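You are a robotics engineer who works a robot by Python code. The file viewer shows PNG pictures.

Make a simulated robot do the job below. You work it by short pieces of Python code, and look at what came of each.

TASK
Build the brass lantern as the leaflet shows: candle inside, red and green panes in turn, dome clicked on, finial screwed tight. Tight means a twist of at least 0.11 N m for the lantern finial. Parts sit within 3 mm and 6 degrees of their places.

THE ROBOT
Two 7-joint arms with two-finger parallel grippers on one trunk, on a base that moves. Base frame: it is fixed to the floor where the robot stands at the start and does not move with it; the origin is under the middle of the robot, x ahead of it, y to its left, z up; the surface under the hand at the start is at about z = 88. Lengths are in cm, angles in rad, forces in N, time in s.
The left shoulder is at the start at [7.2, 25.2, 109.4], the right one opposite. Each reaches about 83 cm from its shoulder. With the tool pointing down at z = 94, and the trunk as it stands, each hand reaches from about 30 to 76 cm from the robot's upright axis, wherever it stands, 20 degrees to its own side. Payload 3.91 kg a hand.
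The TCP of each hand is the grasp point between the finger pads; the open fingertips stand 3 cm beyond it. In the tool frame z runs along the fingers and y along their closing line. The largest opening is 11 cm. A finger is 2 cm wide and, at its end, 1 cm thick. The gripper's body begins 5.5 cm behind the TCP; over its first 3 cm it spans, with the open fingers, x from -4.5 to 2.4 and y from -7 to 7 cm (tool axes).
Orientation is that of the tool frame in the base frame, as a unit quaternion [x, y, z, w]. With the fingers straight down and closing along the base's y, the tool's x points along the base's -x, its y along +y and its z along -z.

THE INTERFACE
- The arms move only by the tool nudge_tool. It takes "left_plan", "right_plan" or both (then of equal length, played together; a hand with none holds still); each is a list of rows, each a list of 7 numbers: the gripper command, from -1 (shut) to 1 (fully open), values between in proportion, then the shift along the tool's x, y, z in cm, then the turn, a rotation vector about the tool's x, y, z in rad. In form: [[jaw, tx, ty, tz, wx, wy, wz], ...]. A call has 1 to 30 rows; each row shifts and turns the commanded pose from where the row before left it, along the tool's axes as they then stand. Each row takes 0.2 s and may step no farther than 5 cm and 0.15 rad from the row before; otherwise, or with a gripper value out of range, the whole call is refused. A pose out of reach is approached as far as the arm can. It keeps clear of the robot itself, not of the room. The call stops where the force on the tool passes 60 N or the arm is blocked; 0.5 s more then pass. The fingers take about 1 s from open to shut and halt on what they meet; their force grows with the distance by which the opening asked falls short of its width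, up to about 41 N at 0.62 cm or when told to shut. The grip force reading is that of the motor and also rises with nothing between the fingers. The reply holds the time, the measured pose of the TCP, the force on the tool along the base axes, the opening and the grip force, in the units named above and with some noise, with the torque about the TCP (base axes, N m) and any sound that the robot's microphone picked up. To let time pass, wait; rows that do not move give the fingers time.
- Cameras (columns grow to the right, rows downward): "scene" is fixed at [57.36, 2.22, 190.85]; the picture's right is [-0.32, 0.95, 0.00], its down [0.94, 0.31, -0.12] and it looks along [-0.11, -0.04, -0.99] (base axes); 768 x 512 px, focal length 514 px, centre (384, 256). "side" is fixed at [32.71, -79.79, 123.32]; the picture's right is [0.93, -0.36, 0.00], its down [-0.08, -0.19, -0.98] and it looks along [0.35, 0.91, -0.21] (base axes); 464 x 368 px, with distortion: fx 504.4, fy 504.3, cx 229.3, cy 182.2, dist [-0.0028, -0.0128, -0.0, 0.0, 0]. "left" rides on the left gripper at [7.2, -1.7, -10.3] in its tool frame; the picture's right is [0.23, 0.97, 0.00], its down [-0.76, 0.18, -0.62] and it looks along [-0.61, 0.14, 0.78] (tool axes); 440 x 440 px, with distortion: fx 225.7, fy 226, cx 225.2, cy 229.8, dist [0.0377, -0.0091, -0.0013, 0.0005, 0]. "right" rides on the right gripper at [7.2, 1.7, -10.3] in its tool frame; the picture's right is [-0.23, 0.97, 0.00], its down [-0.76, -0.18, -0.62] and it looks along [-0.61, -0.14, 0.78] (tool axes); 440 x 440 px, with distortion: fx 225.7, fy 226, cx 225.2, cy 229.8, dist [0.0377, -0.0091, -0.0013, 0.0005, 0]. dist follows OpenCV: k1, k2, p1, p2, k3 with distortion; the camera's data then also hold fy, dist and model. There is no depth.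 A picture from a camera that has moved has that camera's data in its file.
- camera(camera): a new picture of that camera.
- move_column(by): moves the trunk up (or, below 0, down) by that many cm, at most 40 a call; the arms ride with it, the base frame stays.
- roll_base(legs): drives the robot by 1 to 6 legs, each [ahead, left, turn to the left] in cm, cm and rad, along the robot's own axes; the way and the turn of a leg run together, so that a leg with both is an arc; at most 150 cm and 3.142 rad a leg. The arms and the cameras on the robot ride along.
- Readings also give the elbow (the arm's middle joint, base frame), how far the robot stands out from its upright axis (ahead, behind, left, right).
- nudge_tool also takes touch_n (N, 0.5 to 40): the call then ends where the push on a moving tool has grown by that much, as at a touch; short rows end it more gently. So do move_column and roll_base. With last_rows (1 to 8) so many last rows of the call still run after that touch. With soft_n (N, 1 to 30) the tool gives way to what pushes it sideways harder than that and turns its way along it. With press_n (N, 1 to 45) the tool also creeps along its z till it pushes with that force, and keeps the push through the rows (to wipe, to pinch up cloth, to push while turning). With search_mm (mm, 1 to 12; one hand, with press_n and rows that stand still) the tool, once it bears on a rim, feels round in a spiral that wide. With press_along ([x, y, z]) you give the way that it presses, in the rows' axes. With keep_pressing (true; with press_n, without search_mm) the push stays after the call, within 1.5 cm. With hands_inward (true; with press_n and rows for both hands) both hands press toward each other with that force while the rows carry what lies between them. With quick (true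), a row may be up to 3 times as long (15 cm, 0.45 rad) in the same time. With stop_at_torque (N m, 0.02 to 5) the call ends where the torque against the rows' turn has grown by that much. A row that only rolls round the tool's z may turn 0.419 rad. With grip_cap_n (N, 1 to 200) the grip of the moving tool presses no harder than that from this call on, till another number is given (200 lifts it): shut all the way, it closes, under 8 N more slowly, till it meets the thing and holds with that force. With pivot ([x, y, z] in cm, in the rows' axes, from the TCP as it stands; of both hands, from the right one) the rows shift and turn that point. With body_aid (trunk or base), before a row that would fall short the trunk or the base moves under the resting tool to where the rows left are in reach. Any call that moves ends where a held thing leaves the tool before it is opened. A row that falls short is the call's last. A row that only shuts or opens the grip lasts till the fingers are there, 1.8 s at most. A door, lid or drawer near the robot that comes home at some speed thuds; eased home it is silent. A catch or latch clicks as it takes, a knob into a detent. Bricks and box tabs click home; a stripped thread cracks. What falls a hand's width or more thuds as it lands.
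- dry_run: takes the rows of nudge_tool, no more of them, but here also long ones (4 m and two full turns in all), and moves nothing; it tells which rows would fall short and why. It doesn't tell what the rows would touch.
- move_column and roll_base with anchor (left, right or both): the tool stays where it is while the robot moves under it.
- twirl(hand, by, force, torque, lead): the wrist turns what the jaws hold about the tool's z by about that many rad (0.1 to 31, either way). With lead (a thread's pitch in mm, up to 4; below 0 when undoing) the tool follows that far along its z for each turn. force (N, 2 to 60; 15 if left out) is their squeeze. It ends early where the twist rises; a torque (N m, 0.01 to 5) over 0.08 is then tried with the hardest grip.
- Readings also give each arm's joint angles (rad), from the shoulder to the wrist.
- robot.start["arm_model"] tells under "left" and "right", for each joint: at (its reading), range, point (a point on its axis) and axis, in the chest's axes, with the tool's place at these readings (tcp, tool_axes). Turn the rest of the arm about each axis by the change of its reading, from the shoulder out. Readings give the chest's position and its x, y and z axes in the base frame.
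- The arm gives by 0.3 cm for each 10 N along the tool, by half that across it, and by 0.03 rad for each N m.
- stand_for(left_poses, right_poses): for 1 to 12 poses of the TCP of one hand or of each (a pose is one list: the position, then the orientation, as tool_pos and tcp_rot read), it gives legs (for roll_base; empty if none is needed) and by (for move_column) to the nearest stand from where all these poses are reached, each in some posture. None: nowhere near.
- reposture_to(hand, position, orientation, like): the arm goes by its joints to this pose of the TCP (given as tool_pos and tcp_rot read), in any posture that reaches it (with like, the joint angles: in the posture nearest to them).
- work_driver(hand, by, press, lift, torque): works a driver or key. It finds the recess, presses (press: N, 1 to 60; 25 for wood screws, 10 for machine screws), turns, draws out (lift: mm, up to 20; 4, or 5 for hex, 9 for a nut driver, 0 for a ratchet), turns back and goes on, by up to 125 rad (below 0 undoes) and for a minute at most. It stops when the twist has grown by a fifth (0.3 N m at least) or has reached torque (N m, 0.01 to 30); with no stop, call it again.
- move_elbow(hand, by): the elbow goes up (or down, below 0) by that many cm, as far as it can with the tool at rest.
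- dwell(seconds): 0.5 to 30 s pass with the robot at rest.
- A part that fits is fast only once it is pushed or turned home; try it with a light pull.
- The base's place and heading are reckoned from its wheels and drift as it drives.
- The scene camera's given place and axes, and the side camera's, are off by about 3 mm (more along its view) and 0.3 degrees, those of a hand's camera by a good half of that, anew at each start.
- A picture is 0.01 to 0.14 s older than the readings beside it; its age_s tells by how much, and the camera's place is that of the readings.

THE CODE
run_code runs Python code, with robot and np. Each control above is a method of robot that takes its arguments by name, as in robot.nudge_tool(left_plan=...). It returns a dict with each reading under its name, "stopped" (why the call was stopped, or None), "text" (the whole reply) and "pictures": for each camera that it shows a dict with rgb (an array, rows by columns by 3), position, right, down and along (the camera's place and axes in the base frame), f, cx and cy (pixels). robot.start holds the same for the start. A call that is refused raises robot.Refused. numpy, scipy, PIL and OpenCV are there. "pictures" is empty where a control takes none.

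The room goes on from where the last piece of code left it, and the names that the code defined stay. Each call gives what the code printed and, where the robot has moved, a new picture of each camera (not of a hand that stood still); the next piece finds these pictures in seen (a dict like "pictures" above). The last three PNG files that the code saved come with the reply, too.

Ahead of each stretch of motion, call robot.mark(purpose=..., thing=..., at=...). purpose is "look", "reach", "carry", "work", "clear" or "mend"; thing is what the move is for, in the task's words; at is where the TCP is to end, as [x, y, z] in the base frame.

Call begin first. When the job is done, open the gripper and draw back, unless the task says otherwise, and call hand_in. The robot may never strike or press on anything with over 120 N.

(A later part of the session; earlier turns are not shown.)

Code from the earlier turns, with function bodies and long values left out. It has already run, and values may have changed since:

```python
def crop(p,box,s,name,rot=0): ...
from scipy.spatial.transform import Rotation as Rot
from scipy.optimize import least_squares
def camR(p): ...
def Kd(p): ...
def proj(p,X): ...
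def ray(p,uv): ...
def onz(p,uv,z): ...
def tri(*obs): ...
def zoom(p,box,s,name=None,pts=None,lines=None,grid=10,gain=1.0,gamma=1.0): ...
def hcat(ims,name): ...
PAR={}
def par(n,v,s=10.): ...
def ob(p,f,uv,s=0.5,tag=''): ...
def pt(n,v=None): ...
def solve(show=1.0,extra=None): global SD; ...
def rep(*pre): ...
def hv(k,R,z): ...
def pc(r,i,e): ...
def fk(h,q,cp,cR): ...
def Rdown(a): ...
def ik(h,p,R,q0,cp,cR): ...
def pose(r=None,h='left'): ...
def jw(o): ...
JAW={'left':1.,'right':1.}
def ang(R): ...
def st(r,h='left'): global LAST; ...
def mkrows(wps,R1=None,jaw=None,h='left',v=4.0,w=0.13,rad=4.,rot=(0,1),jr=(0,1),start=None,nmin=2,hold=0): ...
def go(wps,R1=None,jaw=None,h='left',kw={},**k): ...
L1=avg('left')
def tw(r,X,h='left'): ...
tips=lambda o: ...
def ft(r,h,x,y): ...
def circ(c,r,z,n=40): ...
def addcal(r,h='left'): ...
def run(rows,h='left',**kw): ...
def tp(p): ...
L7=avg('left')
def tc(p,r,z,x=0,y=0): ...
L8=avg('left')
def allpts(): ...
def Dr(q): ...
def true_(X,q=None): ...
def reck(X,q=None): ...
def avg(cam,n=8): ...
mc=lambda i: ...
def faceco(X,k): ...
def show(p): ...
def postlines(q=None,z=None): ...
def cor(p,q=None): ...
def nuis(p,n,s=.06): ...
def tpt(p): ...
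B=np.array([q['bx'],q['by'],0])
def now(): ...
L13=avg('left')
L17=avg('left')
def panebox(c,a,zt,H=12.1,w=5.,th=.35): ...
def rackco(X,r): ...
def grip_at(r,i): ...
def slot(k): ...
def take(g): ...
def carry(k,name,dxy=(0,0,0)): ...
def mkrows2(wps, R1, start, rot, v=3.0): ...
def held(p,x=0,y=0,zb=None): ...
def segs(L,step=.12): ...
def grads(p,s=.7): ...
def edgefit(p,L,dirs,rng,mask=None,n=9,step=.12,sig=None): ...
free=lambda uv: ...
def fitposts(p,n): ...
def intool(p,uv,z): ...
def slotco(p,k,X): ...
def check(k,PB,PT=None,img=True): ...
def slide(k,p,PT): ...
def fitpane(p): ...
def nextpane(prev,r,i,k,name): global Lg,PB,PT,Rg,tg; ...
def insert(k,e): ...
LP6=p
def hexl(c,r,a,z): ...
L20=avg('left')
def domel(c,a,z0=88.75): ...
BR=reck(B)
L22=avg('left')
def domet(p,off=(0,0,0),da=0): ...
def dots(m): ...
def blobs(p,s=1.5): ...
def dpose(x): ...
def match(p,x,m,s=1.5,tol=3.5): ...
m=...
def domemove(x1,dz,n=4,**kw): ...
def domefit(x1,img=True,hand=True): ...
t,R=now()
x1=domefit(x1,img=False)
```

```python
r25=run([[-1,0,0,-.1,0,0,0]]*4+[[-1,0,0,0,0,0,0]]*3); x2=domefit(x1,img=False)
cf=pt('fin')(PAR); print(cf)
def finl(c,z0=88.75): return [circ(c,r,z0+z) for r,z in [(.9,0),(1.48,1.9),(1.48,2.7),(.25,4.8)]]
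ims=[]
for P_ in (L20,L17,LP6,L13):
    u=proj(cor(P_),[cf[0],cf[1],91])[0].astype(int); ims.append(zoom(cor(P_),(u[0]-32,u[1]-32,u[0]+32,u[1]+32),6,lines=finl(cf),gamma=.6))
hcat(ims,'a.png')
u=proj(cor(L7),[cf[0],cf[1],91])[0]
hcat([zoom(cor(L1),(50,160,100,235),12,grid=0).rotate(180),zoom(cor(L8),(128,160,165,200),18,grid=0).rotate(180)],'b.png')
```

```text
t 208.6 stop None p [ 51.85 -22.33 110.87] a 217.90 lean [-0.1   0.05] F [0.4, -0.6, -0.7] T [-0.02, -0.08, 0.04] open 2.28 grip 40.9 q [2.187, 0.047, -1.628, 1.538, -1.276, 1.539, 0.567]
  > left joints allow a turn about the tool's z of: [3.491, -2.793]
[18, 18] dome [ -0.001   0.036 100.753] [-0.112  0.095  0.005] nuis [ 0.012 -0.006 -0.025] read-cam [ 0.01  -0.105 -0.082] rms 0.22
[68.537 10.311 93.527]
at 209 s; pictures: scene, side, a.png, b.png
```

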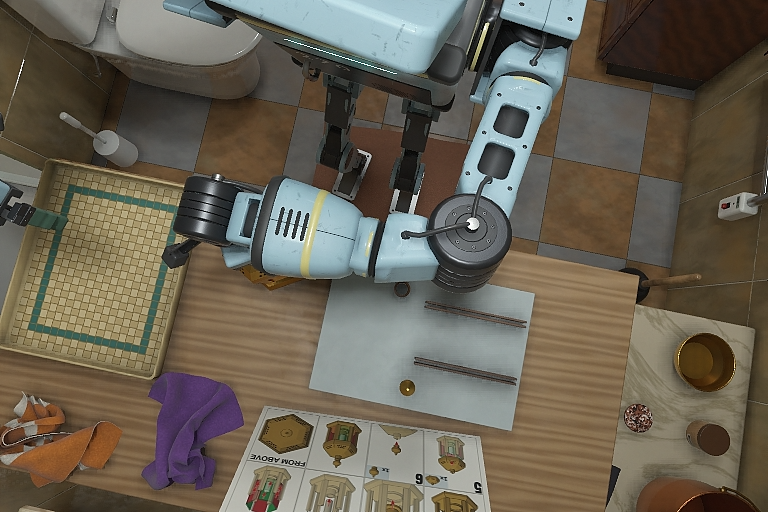

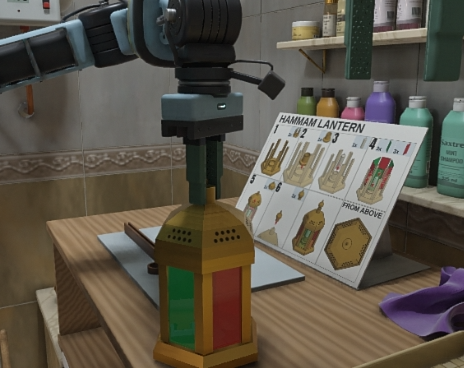

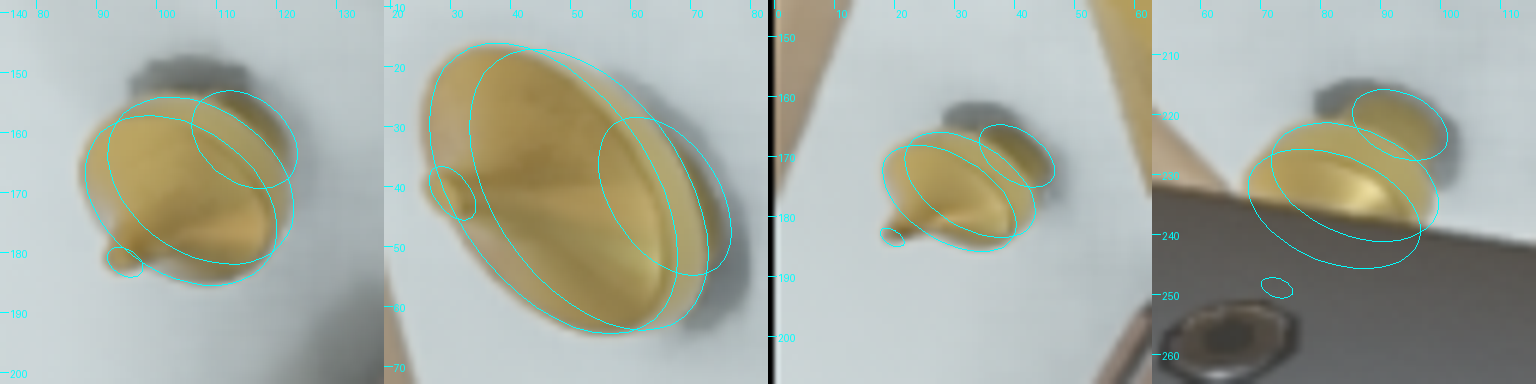

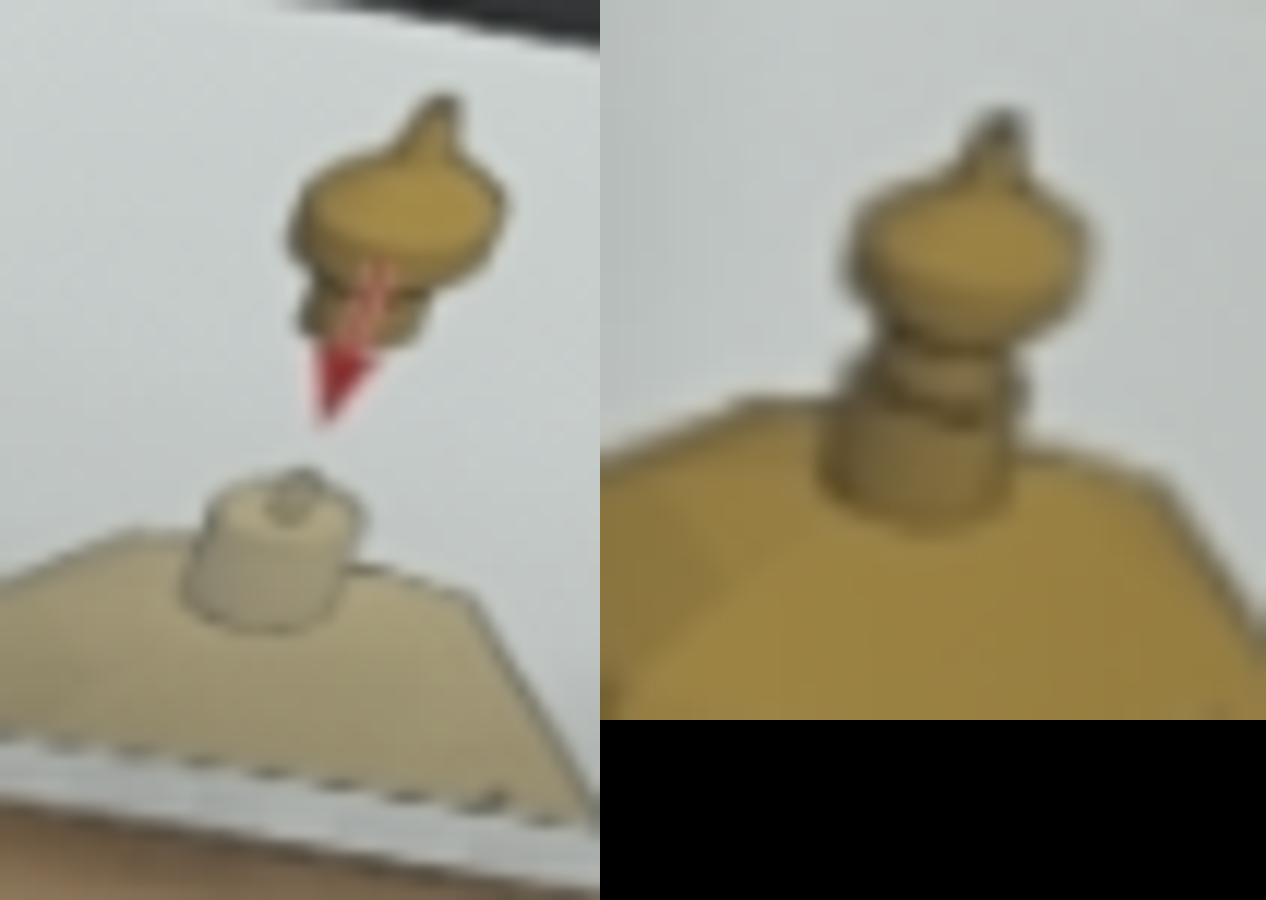

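```python
r25=run([[-1,0,0,-.11,0,0,0]]*2+[[-1,0,0,0,0,0,0]]*3); x2=domefit(x1,img=False)
```

```text
t 209.7 stop None p [ 51.86 -22.34 110.87] a 217.90 lean [-0.1   0.05] F [-1.1, -0.4, -6.6] T [0.04, -0.22, 0.05] open 2.28 grip 41.1 q [2.187, 0.045, -1.627, 1.538, -1.276, 1.539, 0.569]
  > left joints allow a turn about the tool's z of: [3.491, -2.793]
[18, 18] dome [ -0.003   0.03  100.755] [-0.118  0.089  0.005] nuis [ 0.014 -0.007 -0.026] read-cam [ 0.022 -0.107 -0.084] rms 0.23
at 210 s; pictures: scene, side
```

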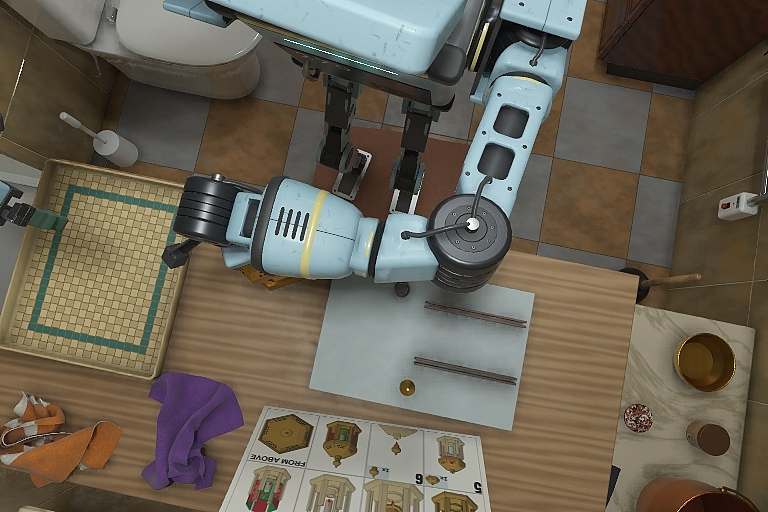

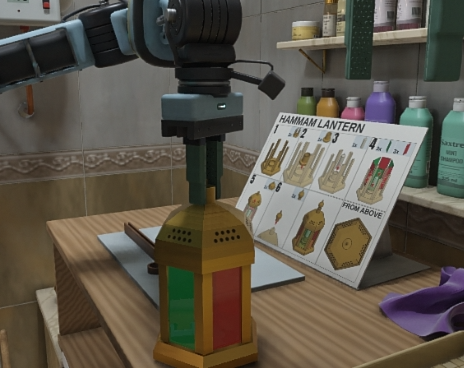

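```python
t,R=now(); robot.mark(purpose='clear',thing='dome',at=[t[0],t[1],116])
run([[jw(5.4),0,0,0,0,0,0]])
g=reck(cf); robot.mark(purpose='reach',thing='finial',at=[g[0],g[1],92.75]); t,R=now()
go([(t[0],t[1],117),(60,-6,114),(g[0],g[1],105),(g[0],g[1],98)],Rdown(217.5),v=2.6,rad=3.5,start=(t,R),hold=1)
L26=avg('left');S26=avg('scene');D26=avg('side');show(L26)
STUD=B+[0,0,110.45]
hcat([zoom(cor(L26),(185,115,270,210),8,lines=finl(cf),gamma=.7),zoom(cor(D26),(180,170,230,215),9,lines=[circ(B,1.15,109.5),circ(B,.3,110.45)],gamma=.7),zoom(cor(S26),(230,215,275,260),9,lines=[circ(B,1.15,109.5),circ(B,.3,110.45)])],'a.png')
```

```text
t 211.3 stop None p [ 51.87 -22.34 110.88] a 217.90 lean [-0.1   0.05] F [-1.4, -0.1, 1.2] T [0.03, 0.0, -0.01] open 5.38 grip 0.0 q [2.185, 0.045, -1.627, 1.536, -1.276, 1.539, 0.567]
  > left joints allow a turn about the tool's z of: [3.491, -2.793]
t 216.4 stop None p [68.41 10.17 98.25] a 217.43 lean [-0.15 -0.05] F [-0.1, 0.6, 0.8] T [0.01, 0.0, -0.01] open 5.38 grip 0.1 q [1.93, 0.627, -1.744, 1.304, -1.499, 1.435, -0.25]
  > left joints allow a turn about the tool's z of: [2.618, -3.316]
tcp [68.492 10.148 98.164] a 217.38 [-0.227  0.051] chest [12.24, -15.59, 121.37]
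at 216 s; pictures: scene, left, side, a.png
```

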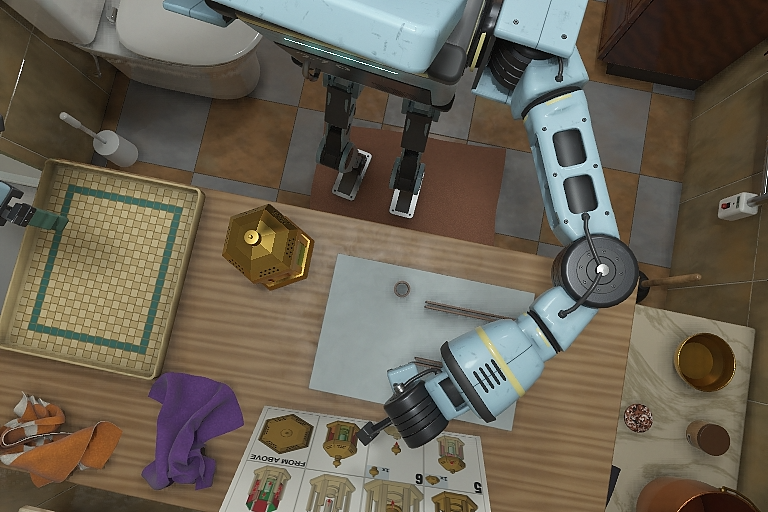

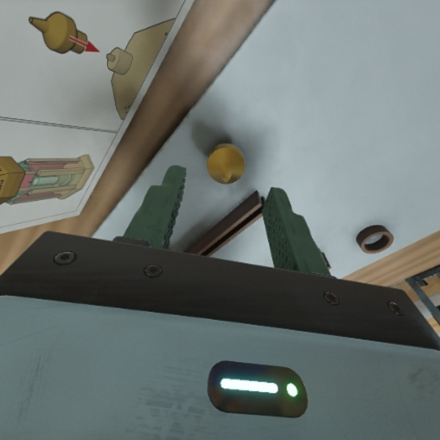

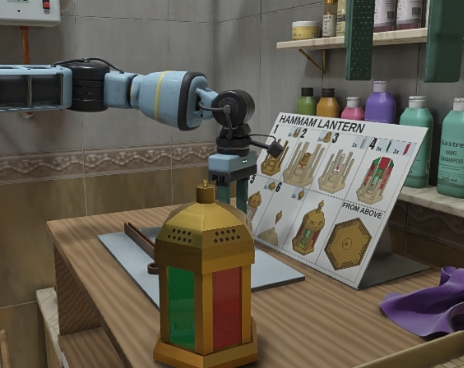

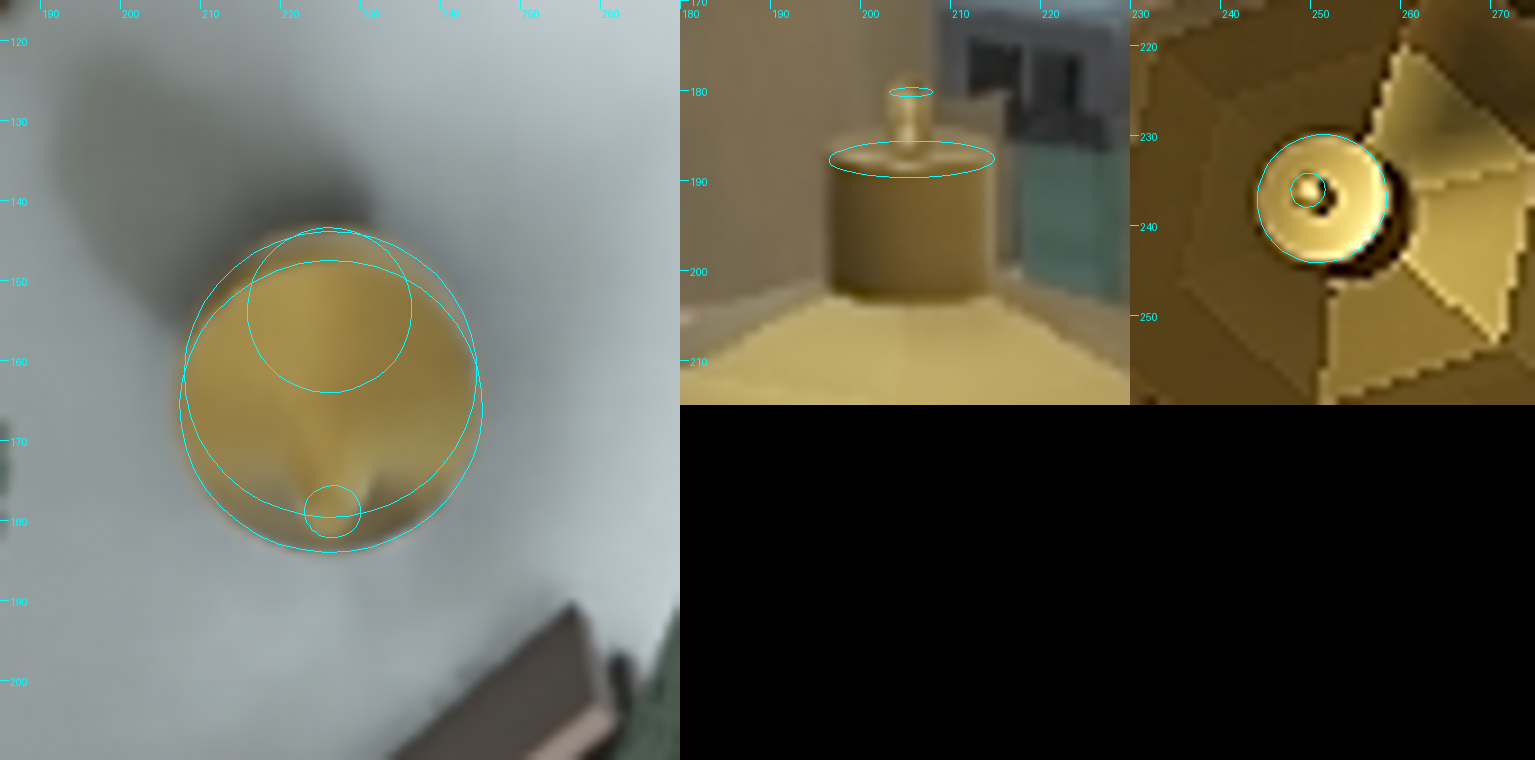

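```python
go([(g[0]+.02,g[1]+.02,92.75)],Rdown(217.5),v=.8,start=now(),hold=1)
r27=run([[-1,0,0,0,0,0,0]],grip_cap_n=25); tg,Rg=now(); L27=avg('left'); print('grip',tg,ang(Rg),Rg.inv().apply(g-tg))
assert 2.7<r27['left_opening']<3.2
robot.mark(purpose='carry',thing='finial',at=[BR[0],BR[1],114.3])
fz=tg[2]-88.75
r28=go([(tg[0],tg[1],104),(60,-6,117),(BR[0],BR[1],118.5),(BR[0],BR[1],111.5+fz)],Rdown(217.5),v=2.5,rad=4,start=(tg,Rg))
L28=avg('left');D28=avg('side');show(L28)
def fint(p,x=0,y=0): t,R=tpt(p); return [t+R.apply(circ((x,y),r,fz-z)) for r,z in [(.9,0),(1.48,1.9),(1.48,2.7),(.25,4.8)]]
hcat([zoom(cor(L28),(190,155,270,240),10,lines=fint(L28),gamma=.6),zoom(cor(D28),(175,125,235,210),10,lines=fint(L28)+[circ(B,1.15,109.62),circ(B,.3,110.65)],gamma=.7)],'a.png')
```

```text
t 218.5 stop None p [68.52 10.17 92.67] a 217.43 lean [-0.15 -0.05] F [0.4, 0.3, -0.8] T [0.01, 0.0, 0.02] open 5.38 grip 0.1 q [1.838, 0.604, -1.761, 1.258, -1.545, 1.347, -0.262]
  > left joints allow a turn about the tool's z of: [2.618, -3.142]
t 220.0 stop None p [68.52 10.16 92.67] a 217.43 lean [-0.15 -0.05] F [0.5, 0.4, -0.2] T [0.04, -0.04, -0.02] open 2.87 grip 24.4 q [1.838, 0.604, -1.761, 1.26, -1.545, 1.347, -0.262]
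  > left joints allow a turn about the tool's z of: [2.618, -3.142]
grip [68.523 10.113 92.67 ] (np.float64(217.3857388317254), array([-0.187, -0.025])) [-0.005  0.008 -0.858]
t 225.6 stop None p [ 51.91 -22.23 115.28] a 217.54 lean [-0.15  0.2 ] F [-0.3, 0.0, 0.1] T [-0.03, 0.02, -0.01] open 2.86 grip 24.0 q [2.238, 0.037, -1.567, 1.48, -1.229, 1.62, 0.536]
  > left joints allow a turn about the tool's z of: [3.491, -2.793]
tcp [ 52.037 -22.423 115.218] a 217.48 [-0.141  0.07 ] chest [12.25, -15.6, 121.34]
at 226 s; pictures: scene, left, side, a.png
```

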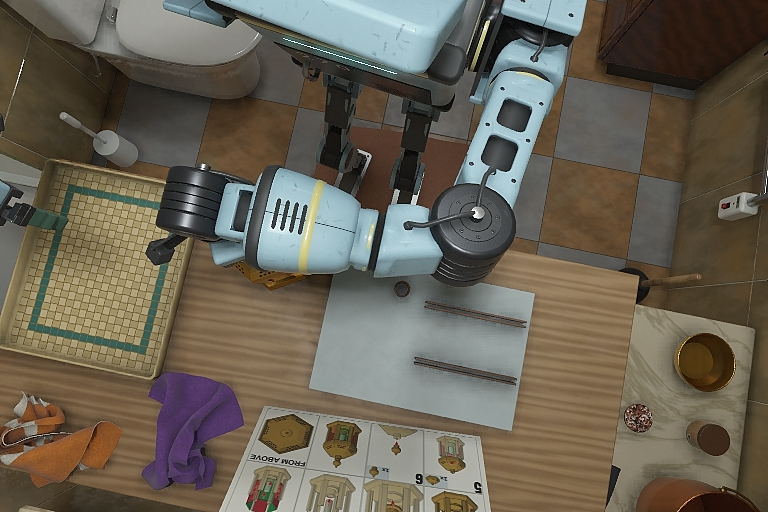

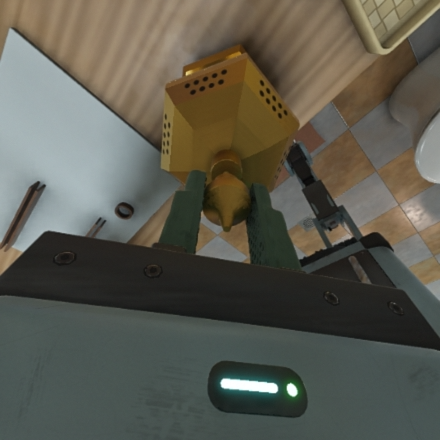

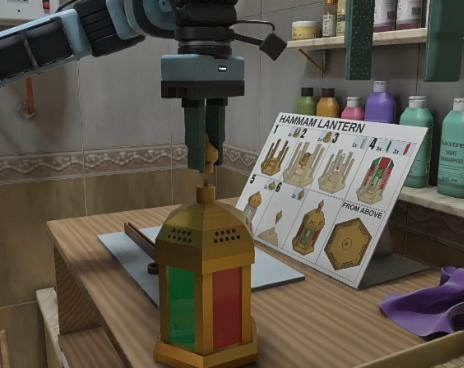

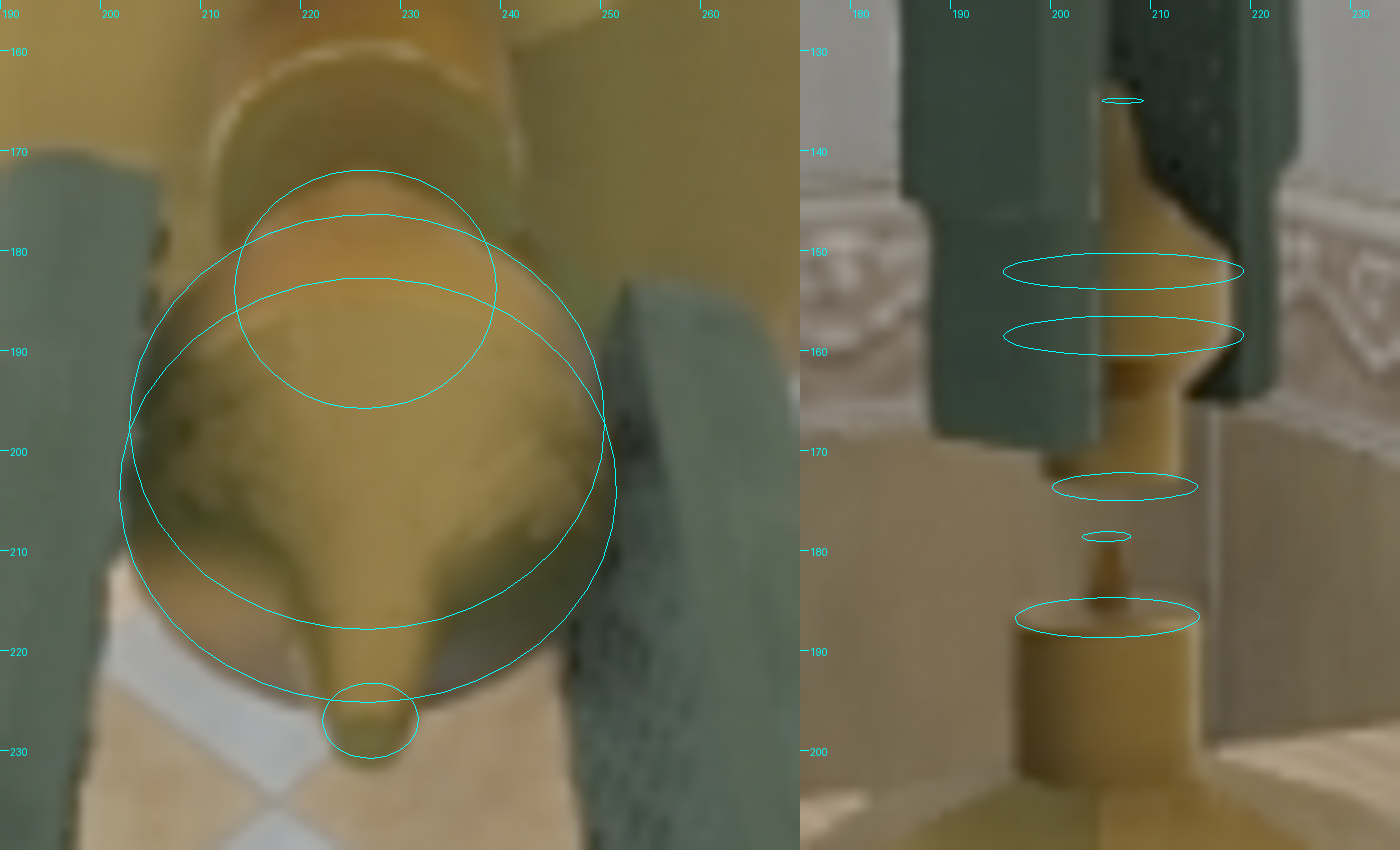

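```python
XD=x2.copy()
def reldome(p=None):
    p=p or avg('left'); X=dots(m)[0]; z=np.zeros(4)
    for it in range(2):
        x=XD+[z[0],z[1],z[2],0,0,z[3]]; ix,uv=match(p,x,m,2.0,4.5)
        s=least_squares(lambda z:np.r_[((proj(cor(p),dpose(XD+[0,0,0,0,0,z[3]]).apply(X[ix])+XD[:3]+z[:3])-uv)/.4).ravel(),z[2]/.08],z,loss='soft_l1'); z=s.x
    t,R=tpt(p); top=dpose(XD).apply([0,0,9.9])+XD[:3]+z[:3]; e=t+R.apply([0,-.02,fz])-top
    print(len(ix),'shift',z[:3],'yaw %.2f'%np.degrees(z[3]),'finial bottom - stud top',e,'lean',ang(R)[1],'rms %.2f'%np.sqrt(np.mean(s.fun**2))); return e
e=reldome(L28); e0=reldome(L22) if False else None
def look(name='a.png'):
    p=avg('left');d=avg('side'); hcat([zoom(cor(p),(185,150,275,240),9,gamma=.6),zoom(cor(d),(170,130,240,215),10,gamma=.7,lines=[circ(B,1.15,109.62)])],name); return p,d
```

```text
18 shift [ 0.105 -0.124 -0.04 ] yaw -0.05 finial bottom - stud top [ 0.09  -0.058  0.683] lean [-0.141  0.07 ] rms 0.24
at 226 s; pictures: none, as the robot has not moved
```

```python
t,R=now(); go([t+[-.075,.05,-.35]],start=(t,R),nmin=3); e=reldome()
t,R=now(); c=-e[:2]*.8
r29=go([t+[c[0],c[1],-.12],t+[c[0],c[1],-1.7]],start=(t,R),v=.14,rad=.05,kw=dict(touch_n=3)); p,d=look(); e=reldome(p)
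```

```text
t 226.6 stop None p [ 51.89 -22.26 114.94] a 217.43 lean [-0.15  0.2 ] F [1.0, -0.4, -0.4] T [0.04, 0.01, 0.02] open 2.86 grip 23.7 q [2.232, 0.038, -1.569, 1.489, -1.232, 1.613, 0.541]
  > left joints allow a turn about the tool's z of: [3.491, -2.793]
18 shift [-0.059 -0.008 -0.031] yaw 0.05 finial bottom - stud top [-0.006 -0.035  0.349] lean [-0.17   0.093] rms 0.21
t 229.1 stop stopped in row 10 (left hand): the force on the tool changed by as much as was asked; the commanded pose now lies on the row's line, as far along as the tool got p [ 51.87 -22.17 113.82] a 217.54 lean [-0.15  0.2 ] F [-0.7, -0.2, -1.9] T [-0.01, 0.04, 0.0] open 2.86 grip 24.1 q [2.217, 0.042, -1.581, 1.501, -1.248, 1.597, 0.545]
  > left joints allow a turn about the tool's z of: [3.491, -2.793]
  > heard: pop
  > stopped in row 10 (left hand): the force on the tool changed by as much as was asked; the commanded pose now lies on the row's line, as far along as the tool got
18 shift [ 0.076 -0.006 -0.005] yaw 0.13 finial bottom - stud top [ 0.041 -0.04  -0.671] lean [-0.118  0.113] rms 0.24
at 229 s; pictures: scene, left, side, a.png
```

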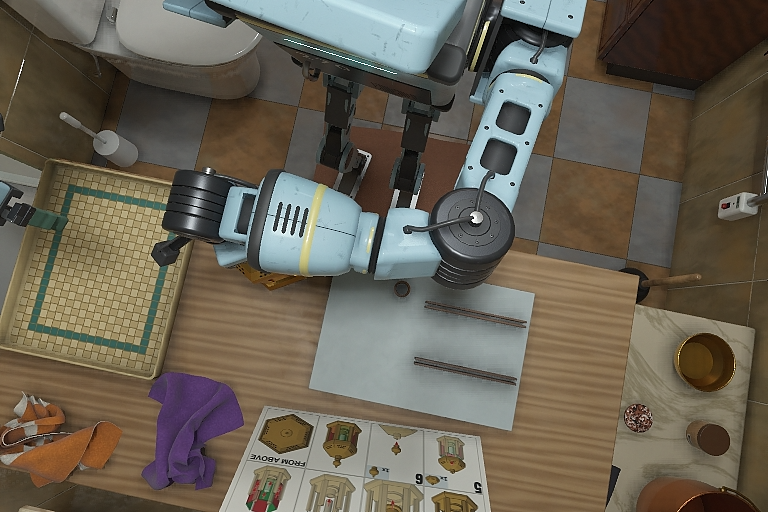

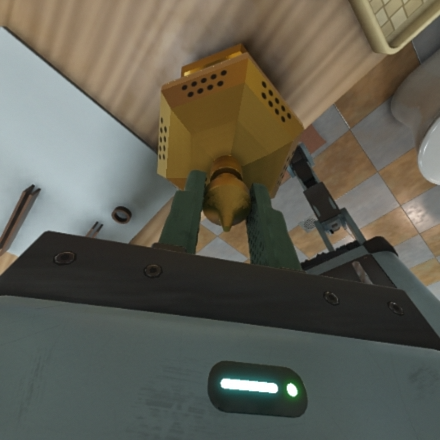

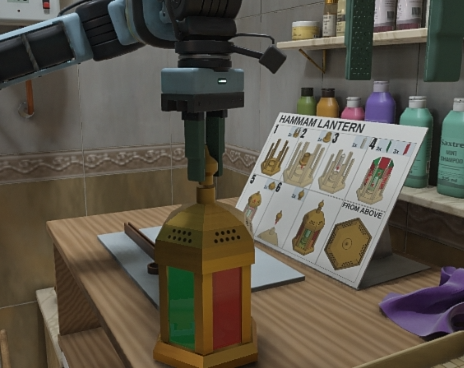

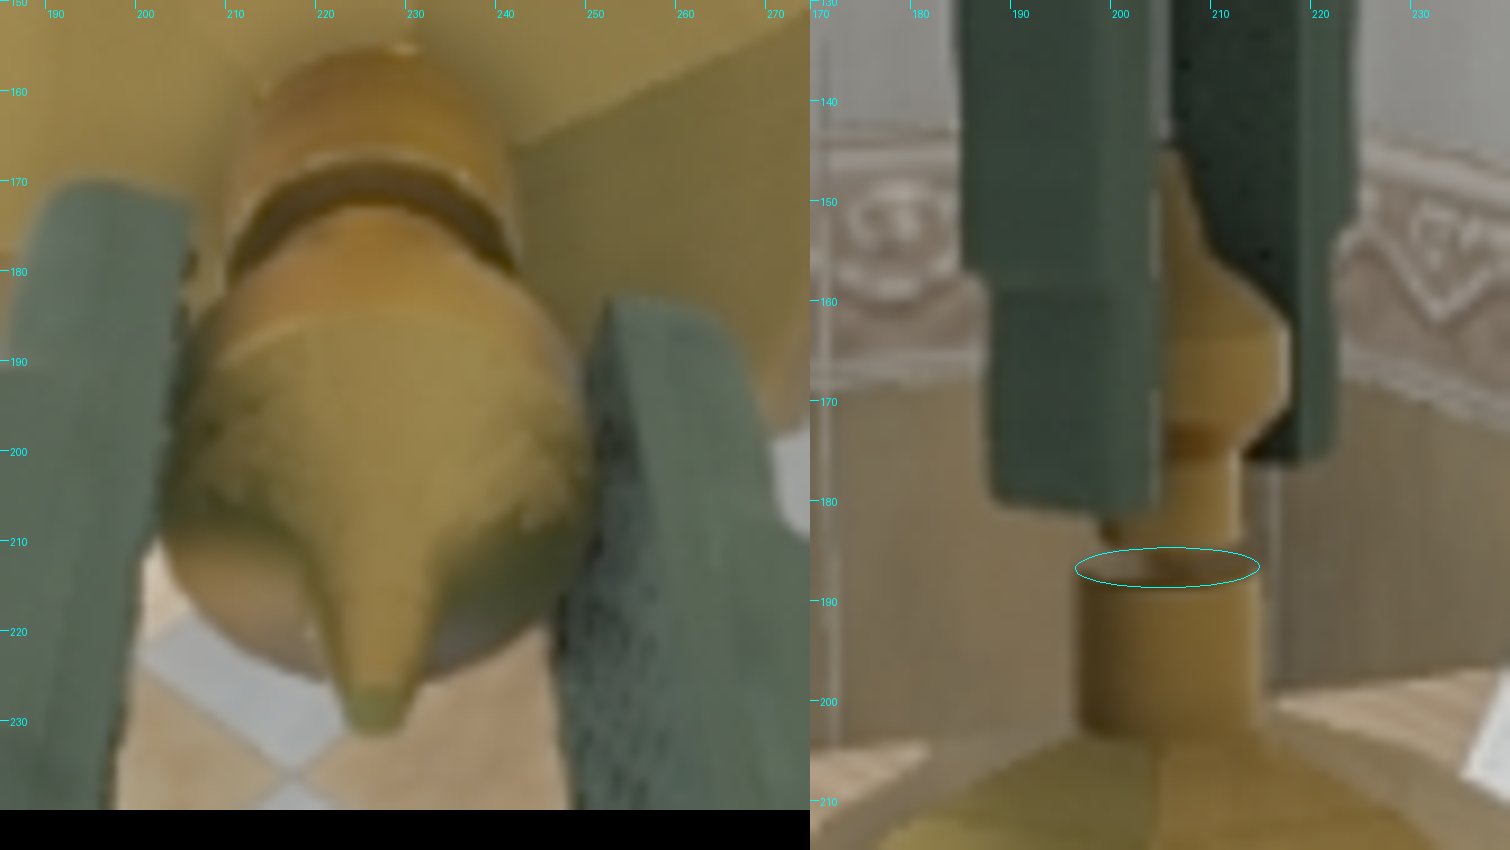

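```python
t,R=now(); robot.mark(purpose='work',thing='finial',at=[t[0],t[1],t[2]-.35]); Db=d
rows=[[-1,0,0,0,0,0,w] for w in [0,0,.1,.18]+[.24]*11+[.15,.07]]
print(robot.dry_run(left_plan=rows)['text'])
r30=run(rows,press_n=5,stop_at_torque=.15); p,d=look(); e=reldome(p)
```

```text
every row is in reach
t 232.9 stop None p [ 51.91 -22.29 113.81] a 37.79 lean [0.2  0.16] F [0.5, 0.7, 6.3] T [0.04, 0.03, 0.03] open 2.86 grip 23.2 q [2.04, 0.023, -1.374, 1.504, -1.438, 1.78, -2.541]
  > left joints allow a turn about the tool's z of: [0.349, -5.934]
18 shift [0.134 0.066 0.062] yaw -0.31 finial bottom - stud top [-0.062  0.016 -0.72 ] lean [0.217 0.138] rms 0.43
at 233 s; pictures: scene, left, side, a.png
```

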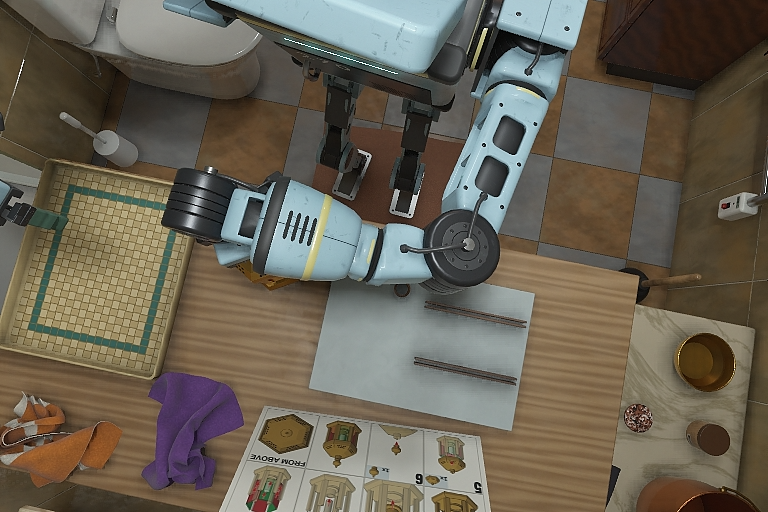

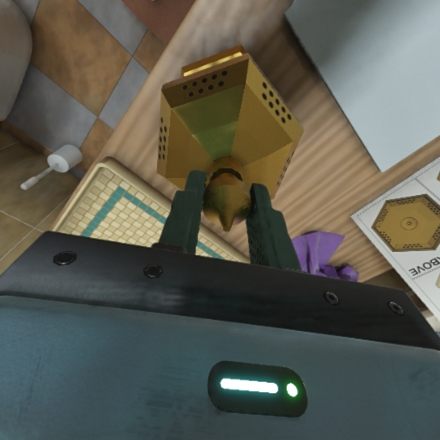

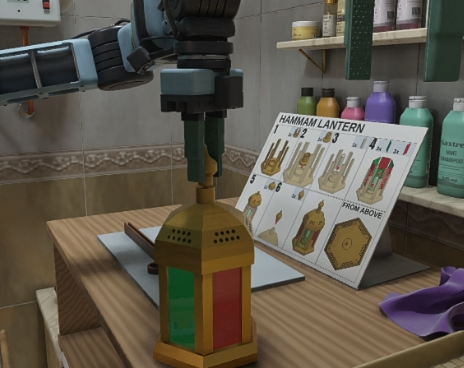

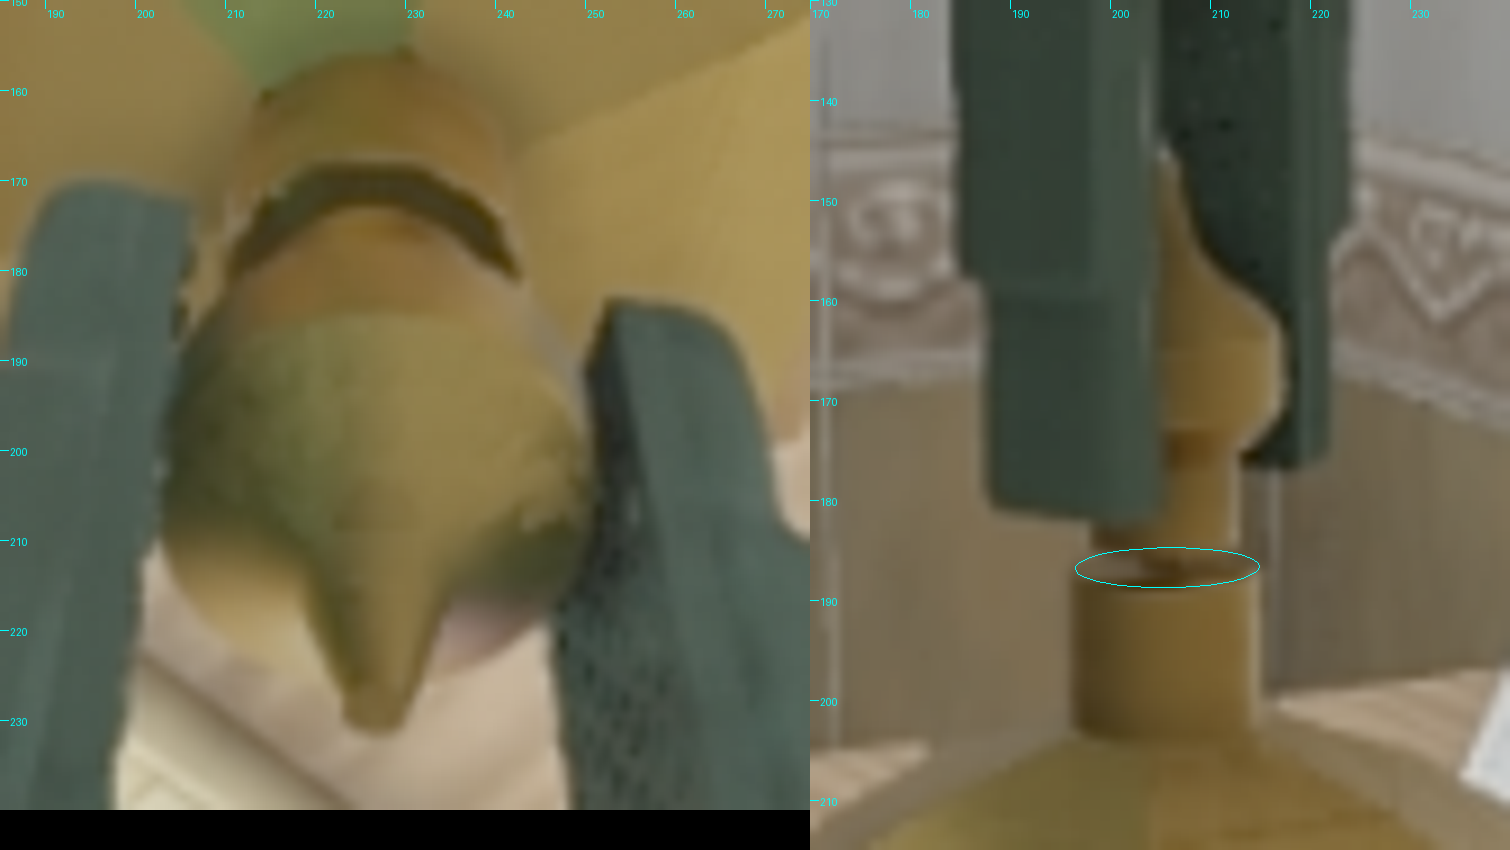

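```python
r31=robot.twirl(hand='left',by=22,force=15,torque=0.16,lead=1.0); st(r31); p,d=look(); e=reldome(p)
```

```text
t 276.8 stop the twist at the wrist rose to the torque asked for p [ 51.83 -22.21 113.61] a 96.77 lean [0.33 0.25] F [0.3, -0.1, 0.0] T [0.03, -0.04, 0.02] open 4.49 grip 0.0 q [2.0, 0.016, -1.333, 1.508, -1.484, 1.819, -1.508]
  > heard: snap
  > fingers rolled: 15.08
  > strokes: 7
  > stopped: the twist at the wrist rose to the torque asked for
18 shift [ 0.078  0.108 -0.034] yaw -0.05 finial bottom - stud top [-0.013 -0.039 -0.977] lean [0.316 0.205] rms 0.37
at 277 s; pictures: scene, left, side, a.png
```

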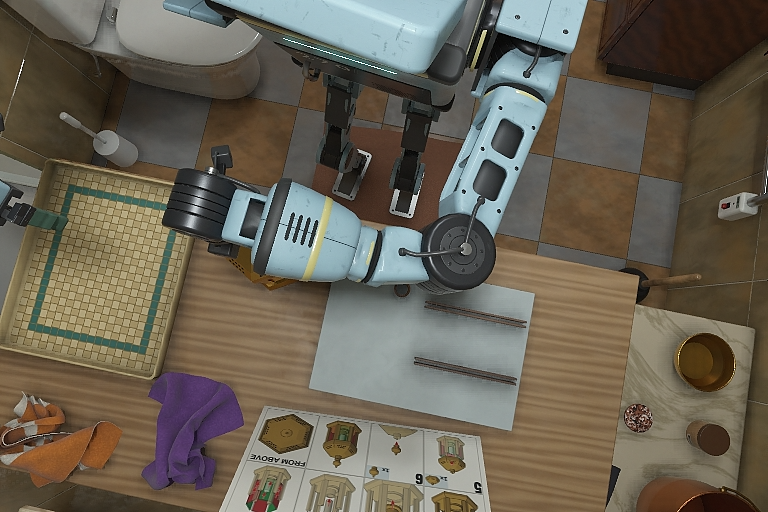

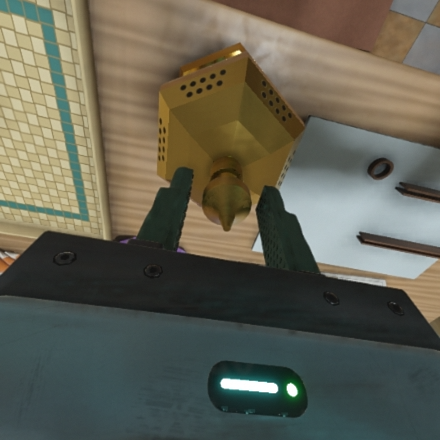

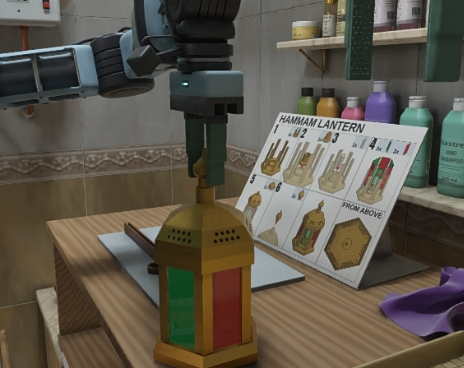

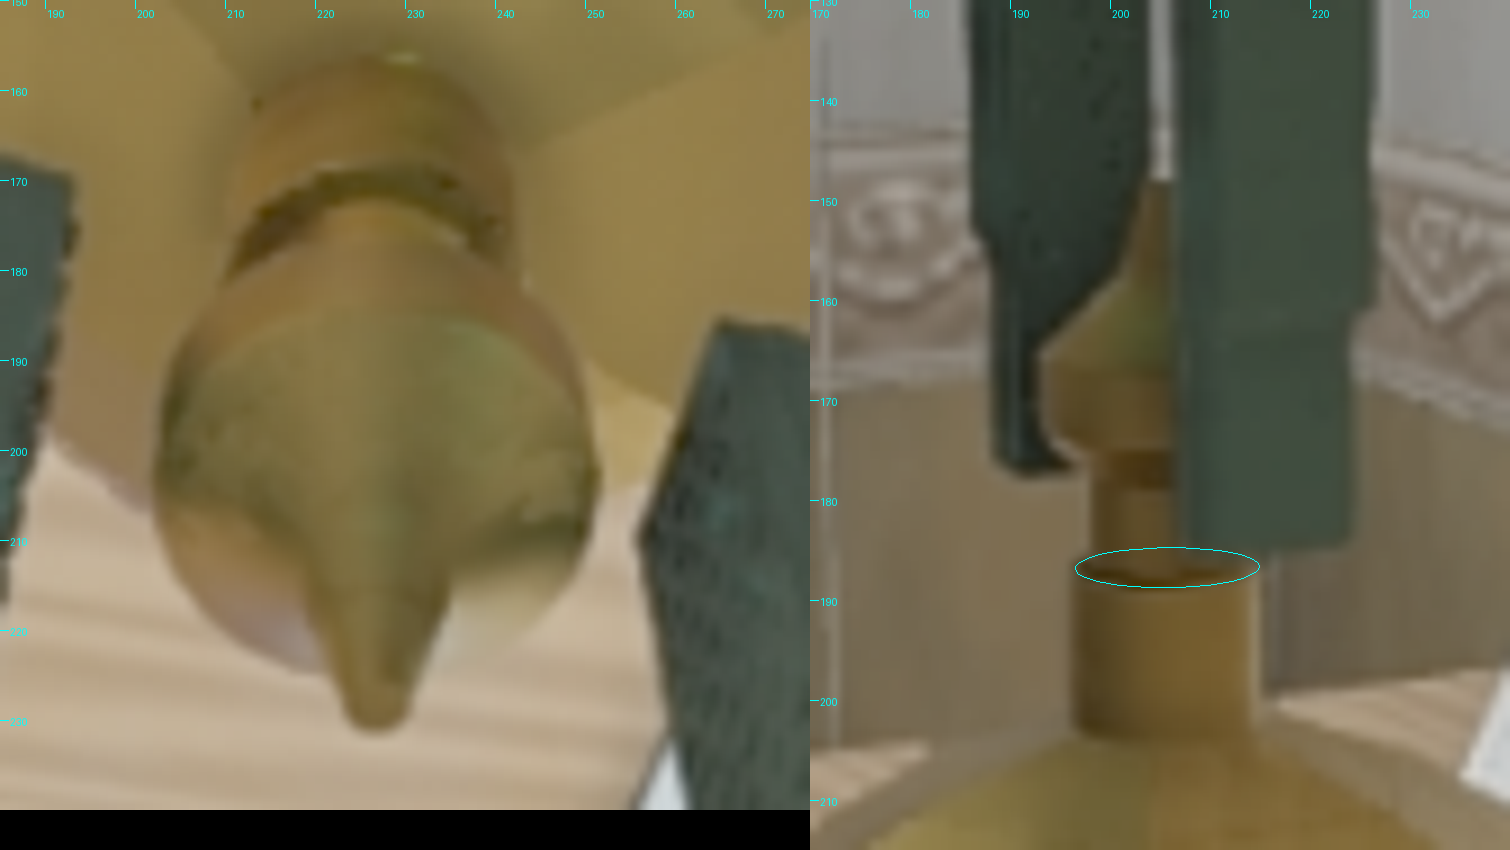

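```python
t,R=now(); robot.mark(purpose='work',thing='finial',at=list(t))
JAW['left']=jw(4.49)
r=run([[-1,0,0,0,0,0,0]]*4,grip_cap_n=9)
for i in range(10):
    r=run([[-1,0,0,0,0,0,.003]]+[[-1,0,0,0,0,0,0]]*3)
    if r['left_wrist_torque'][2]>=.125: break
```

```text
t 278.8 stop None p [ 51.83 -22.21 113.61] a 96.88 lean [0.32 0.36] F [-0.2, -0.5, -0.5] T [-0.05, -0.01, -0.01] open 2.89 grip 7.6 q [2.0, 0.016, -1.333, 1.508, -1.484, 1.819, -1.506]
  > left joints allow a turn about the tool's z of: [1.396, -4.538]
t 279.6 stop None p [ 51.83 -22.21 113.61] a 96.88 lean [0.32 0.36] F [0.2, 1.0, -0.2] T [0.03, 0.08, 0.02] open 2.89 grip 8.2 q [2.025, 0.021, -1.358, 1.51, -1.459, 1.796, -1.508]
  > left joints allow a turn about the tool's z of: [1.396, -4.538]
t 280.5 stop None p [ 51.83 -22.21 113.61] a 96.31 lean [0.34 0.13] F [-0.3, 1.2, -0.5] T [-0.03, 0.02, 0.09] open 2.89 grip 8.0 q [2.046, 0.026, -1.389, 1.508, -1.435, 1.766, -1.52]
  > left joints allow a turn about the tool's z of: [1.396, -4.887]
t 281.4 stop None p [ 51.83 -22.21 113.61] a 96.31 lean [0.34 0.02] F [0.7, -0.4, 0.2] T [0.05, 0.01, 0.03] open 2.89 grip 7.9 q [2.063, 0.03, -1.407, 1.51, -1.417, 1.751, -1.522]
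  > left joints allow a turn about the tool's z of: [1.396, -4.887]
t 282.3 stop None p [ 51.84 -22.21 113.61] a 96.19 lean [0.22 0.13] F [0.0, -0.1, -0.9] T [0.0, 0.01, 0.07] open 2.89 grip 7.8 q [2.063, 0.03, -1.405, 1.51, -1.417, 1.751, -1.529]
  > left joints allow a turn about the tool's z of: [1.396, -4.887]
t 283.2 stop None p [ 51.84 -22.21 113.61] a 96.19 lean [0.22 0.13] F [-0.3, -0.2, 0.0] T [-0.03, -0.03, 0.06] open 2.89 grip 7.7 q [2.063, 0.03, -1.405, 1.51, -1.417, 1.751, -1.529]
  > left joints allow a turn about the tool's z of: [1.396, -4.887]
t 284.1 stop None p [ 51.84 -22.21 113.61] a 96.07 lean [0.22 0.13] F [-0.1, -0.1, 0.6] T [-0.03, 0.0, 0.04] open 2.89 grip 7.8 q [2.063, 0.03, -1.405, 1.51, -1.417, 1.751, -1.529]
  > left joints allow a turn about the tool's z of: [1.396, -4.887]
t 285.0 stop None p [ 51.84 -22.21 113.61] a 95.62 lean [0.34 0.13] F [-0.5, 0.2, -0.2] T [0.0, 0.0, 0.09] open 2.89 grip 7.8 q [2.063, 0.03, -1.405, 1.51, -1.417, 1.751, -1.536]
  > left joints allow a turn about the tool's z of: [1.396, -4.887]
t 285.9 stop None p [ 51.84 -22.21 113.61] a 95.62 lean [0.34 0.13] F [-0.6, -0.2, 0.2] T [0.0, -0.01, 0.04] open 2.89 grip 7.9 q [2.063, 0.03, -1.405, 1.51, -1.417, 1.751, -1.536]
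  > left joints allow a turn about the tool's z of: [1.396, -4.887]
t 286.8 stop None p [ 51.84 -22.21 113.62] a 95.27 lean [0.22 0.24] F [-0.4, 0.7, -0.1] T [0.0, 0.01, 0.06] open 2.89 grip 7.2 q [2.063, 0.03, -1.405, 1.51, -1.419, 1.752, -1.543]
  > left joints allow a turn about the tool's z of: [1.396, -4.887]
t 287.7 stop None p [ 51.84 -22.21 113.62] a 95.27 lean [0.22 0.24] F [0.1, 0.7, -0.5] T [0.02, -0.03, 0.07] open 2.89 grip 8.3 q [2.063, 0.03, -1.405, 1.51, -1.417, 1.752, -1.543]
  > left joints allow a turn about the tool's z of: [1.396, -4.887]
at 288 s; pictures: scene, left, side
```

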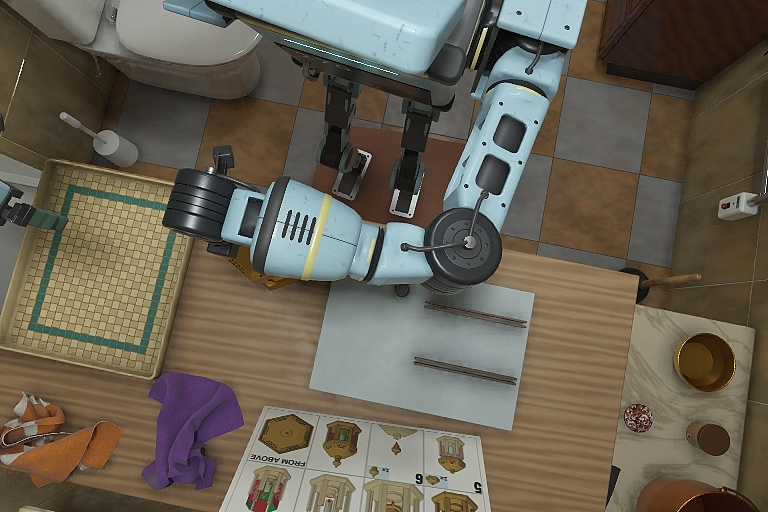

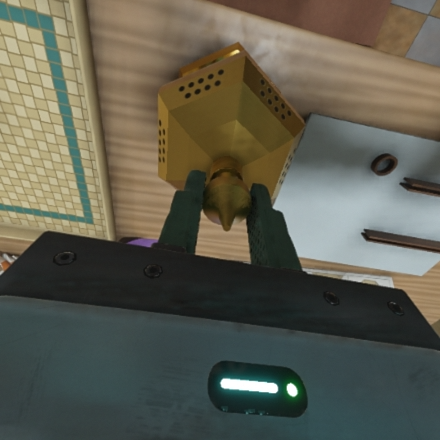

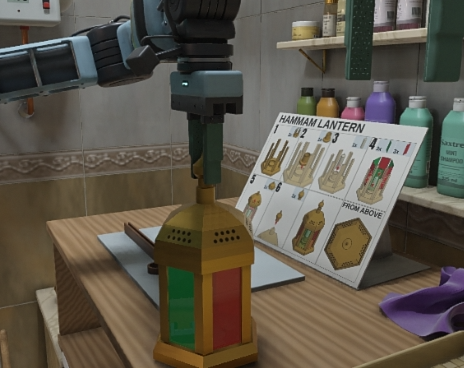

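```python
r=run([[-1,0,0,0,0,0,0]]*3+[[-1,0,0,0,0,0,.006]]*7,grip_cap_n=23,stop_at_torque=.12)
T=[r['left_wrist_torque'][2]]
for i in range(3):
    r=robot.dwell(seconds=.5); T.append(r['left_wrist_torque'][2])
st(r); print(T,np.mean(T)); e=reldome()
```

```text
t 289.3 stop stopped in row 6 (left hand): the torque grew by the amount asked; the commanded pose is now the measured one p [ 51.84 -22.21 113.61] a 95.16 lean [0.22 0.24] F [0.0, -0.2, 0.0] T [0.01, 0.02, 0.04] open 2.84 grip 24.5 q [2.063, 0.03, -1.405, 1.508, -1.419, 1.752, -1.545]
  > left joints allow a turn about the tool's z of: [1.396, -4.887]
  > stopped in row 6 (left hand): the torque grew by the amount asked; the commanded pose is now the measured one
t 290.8 stop None p [ 51.84 -22.21 113.61] a 95.16 lean [0.22 0.24] F [0.5, -0.3, -1.0] T [-0.01, 0.02, 0.02] open 2.84 grip 24.3 q [2.063, 0.03, -1.405, 1.508, -1.419, 1.752, -1.545]
[0.04, 0.03, 0.01, 0.02] 0.025
18 shift [ 0.04   0.036 -0.031] yaw -0.08 finial bottom - stud top [ 0.004 -0.031 -0.986] lean [0.203 0.061] rms 0.35
at 291 s; pictures: scene, side
```

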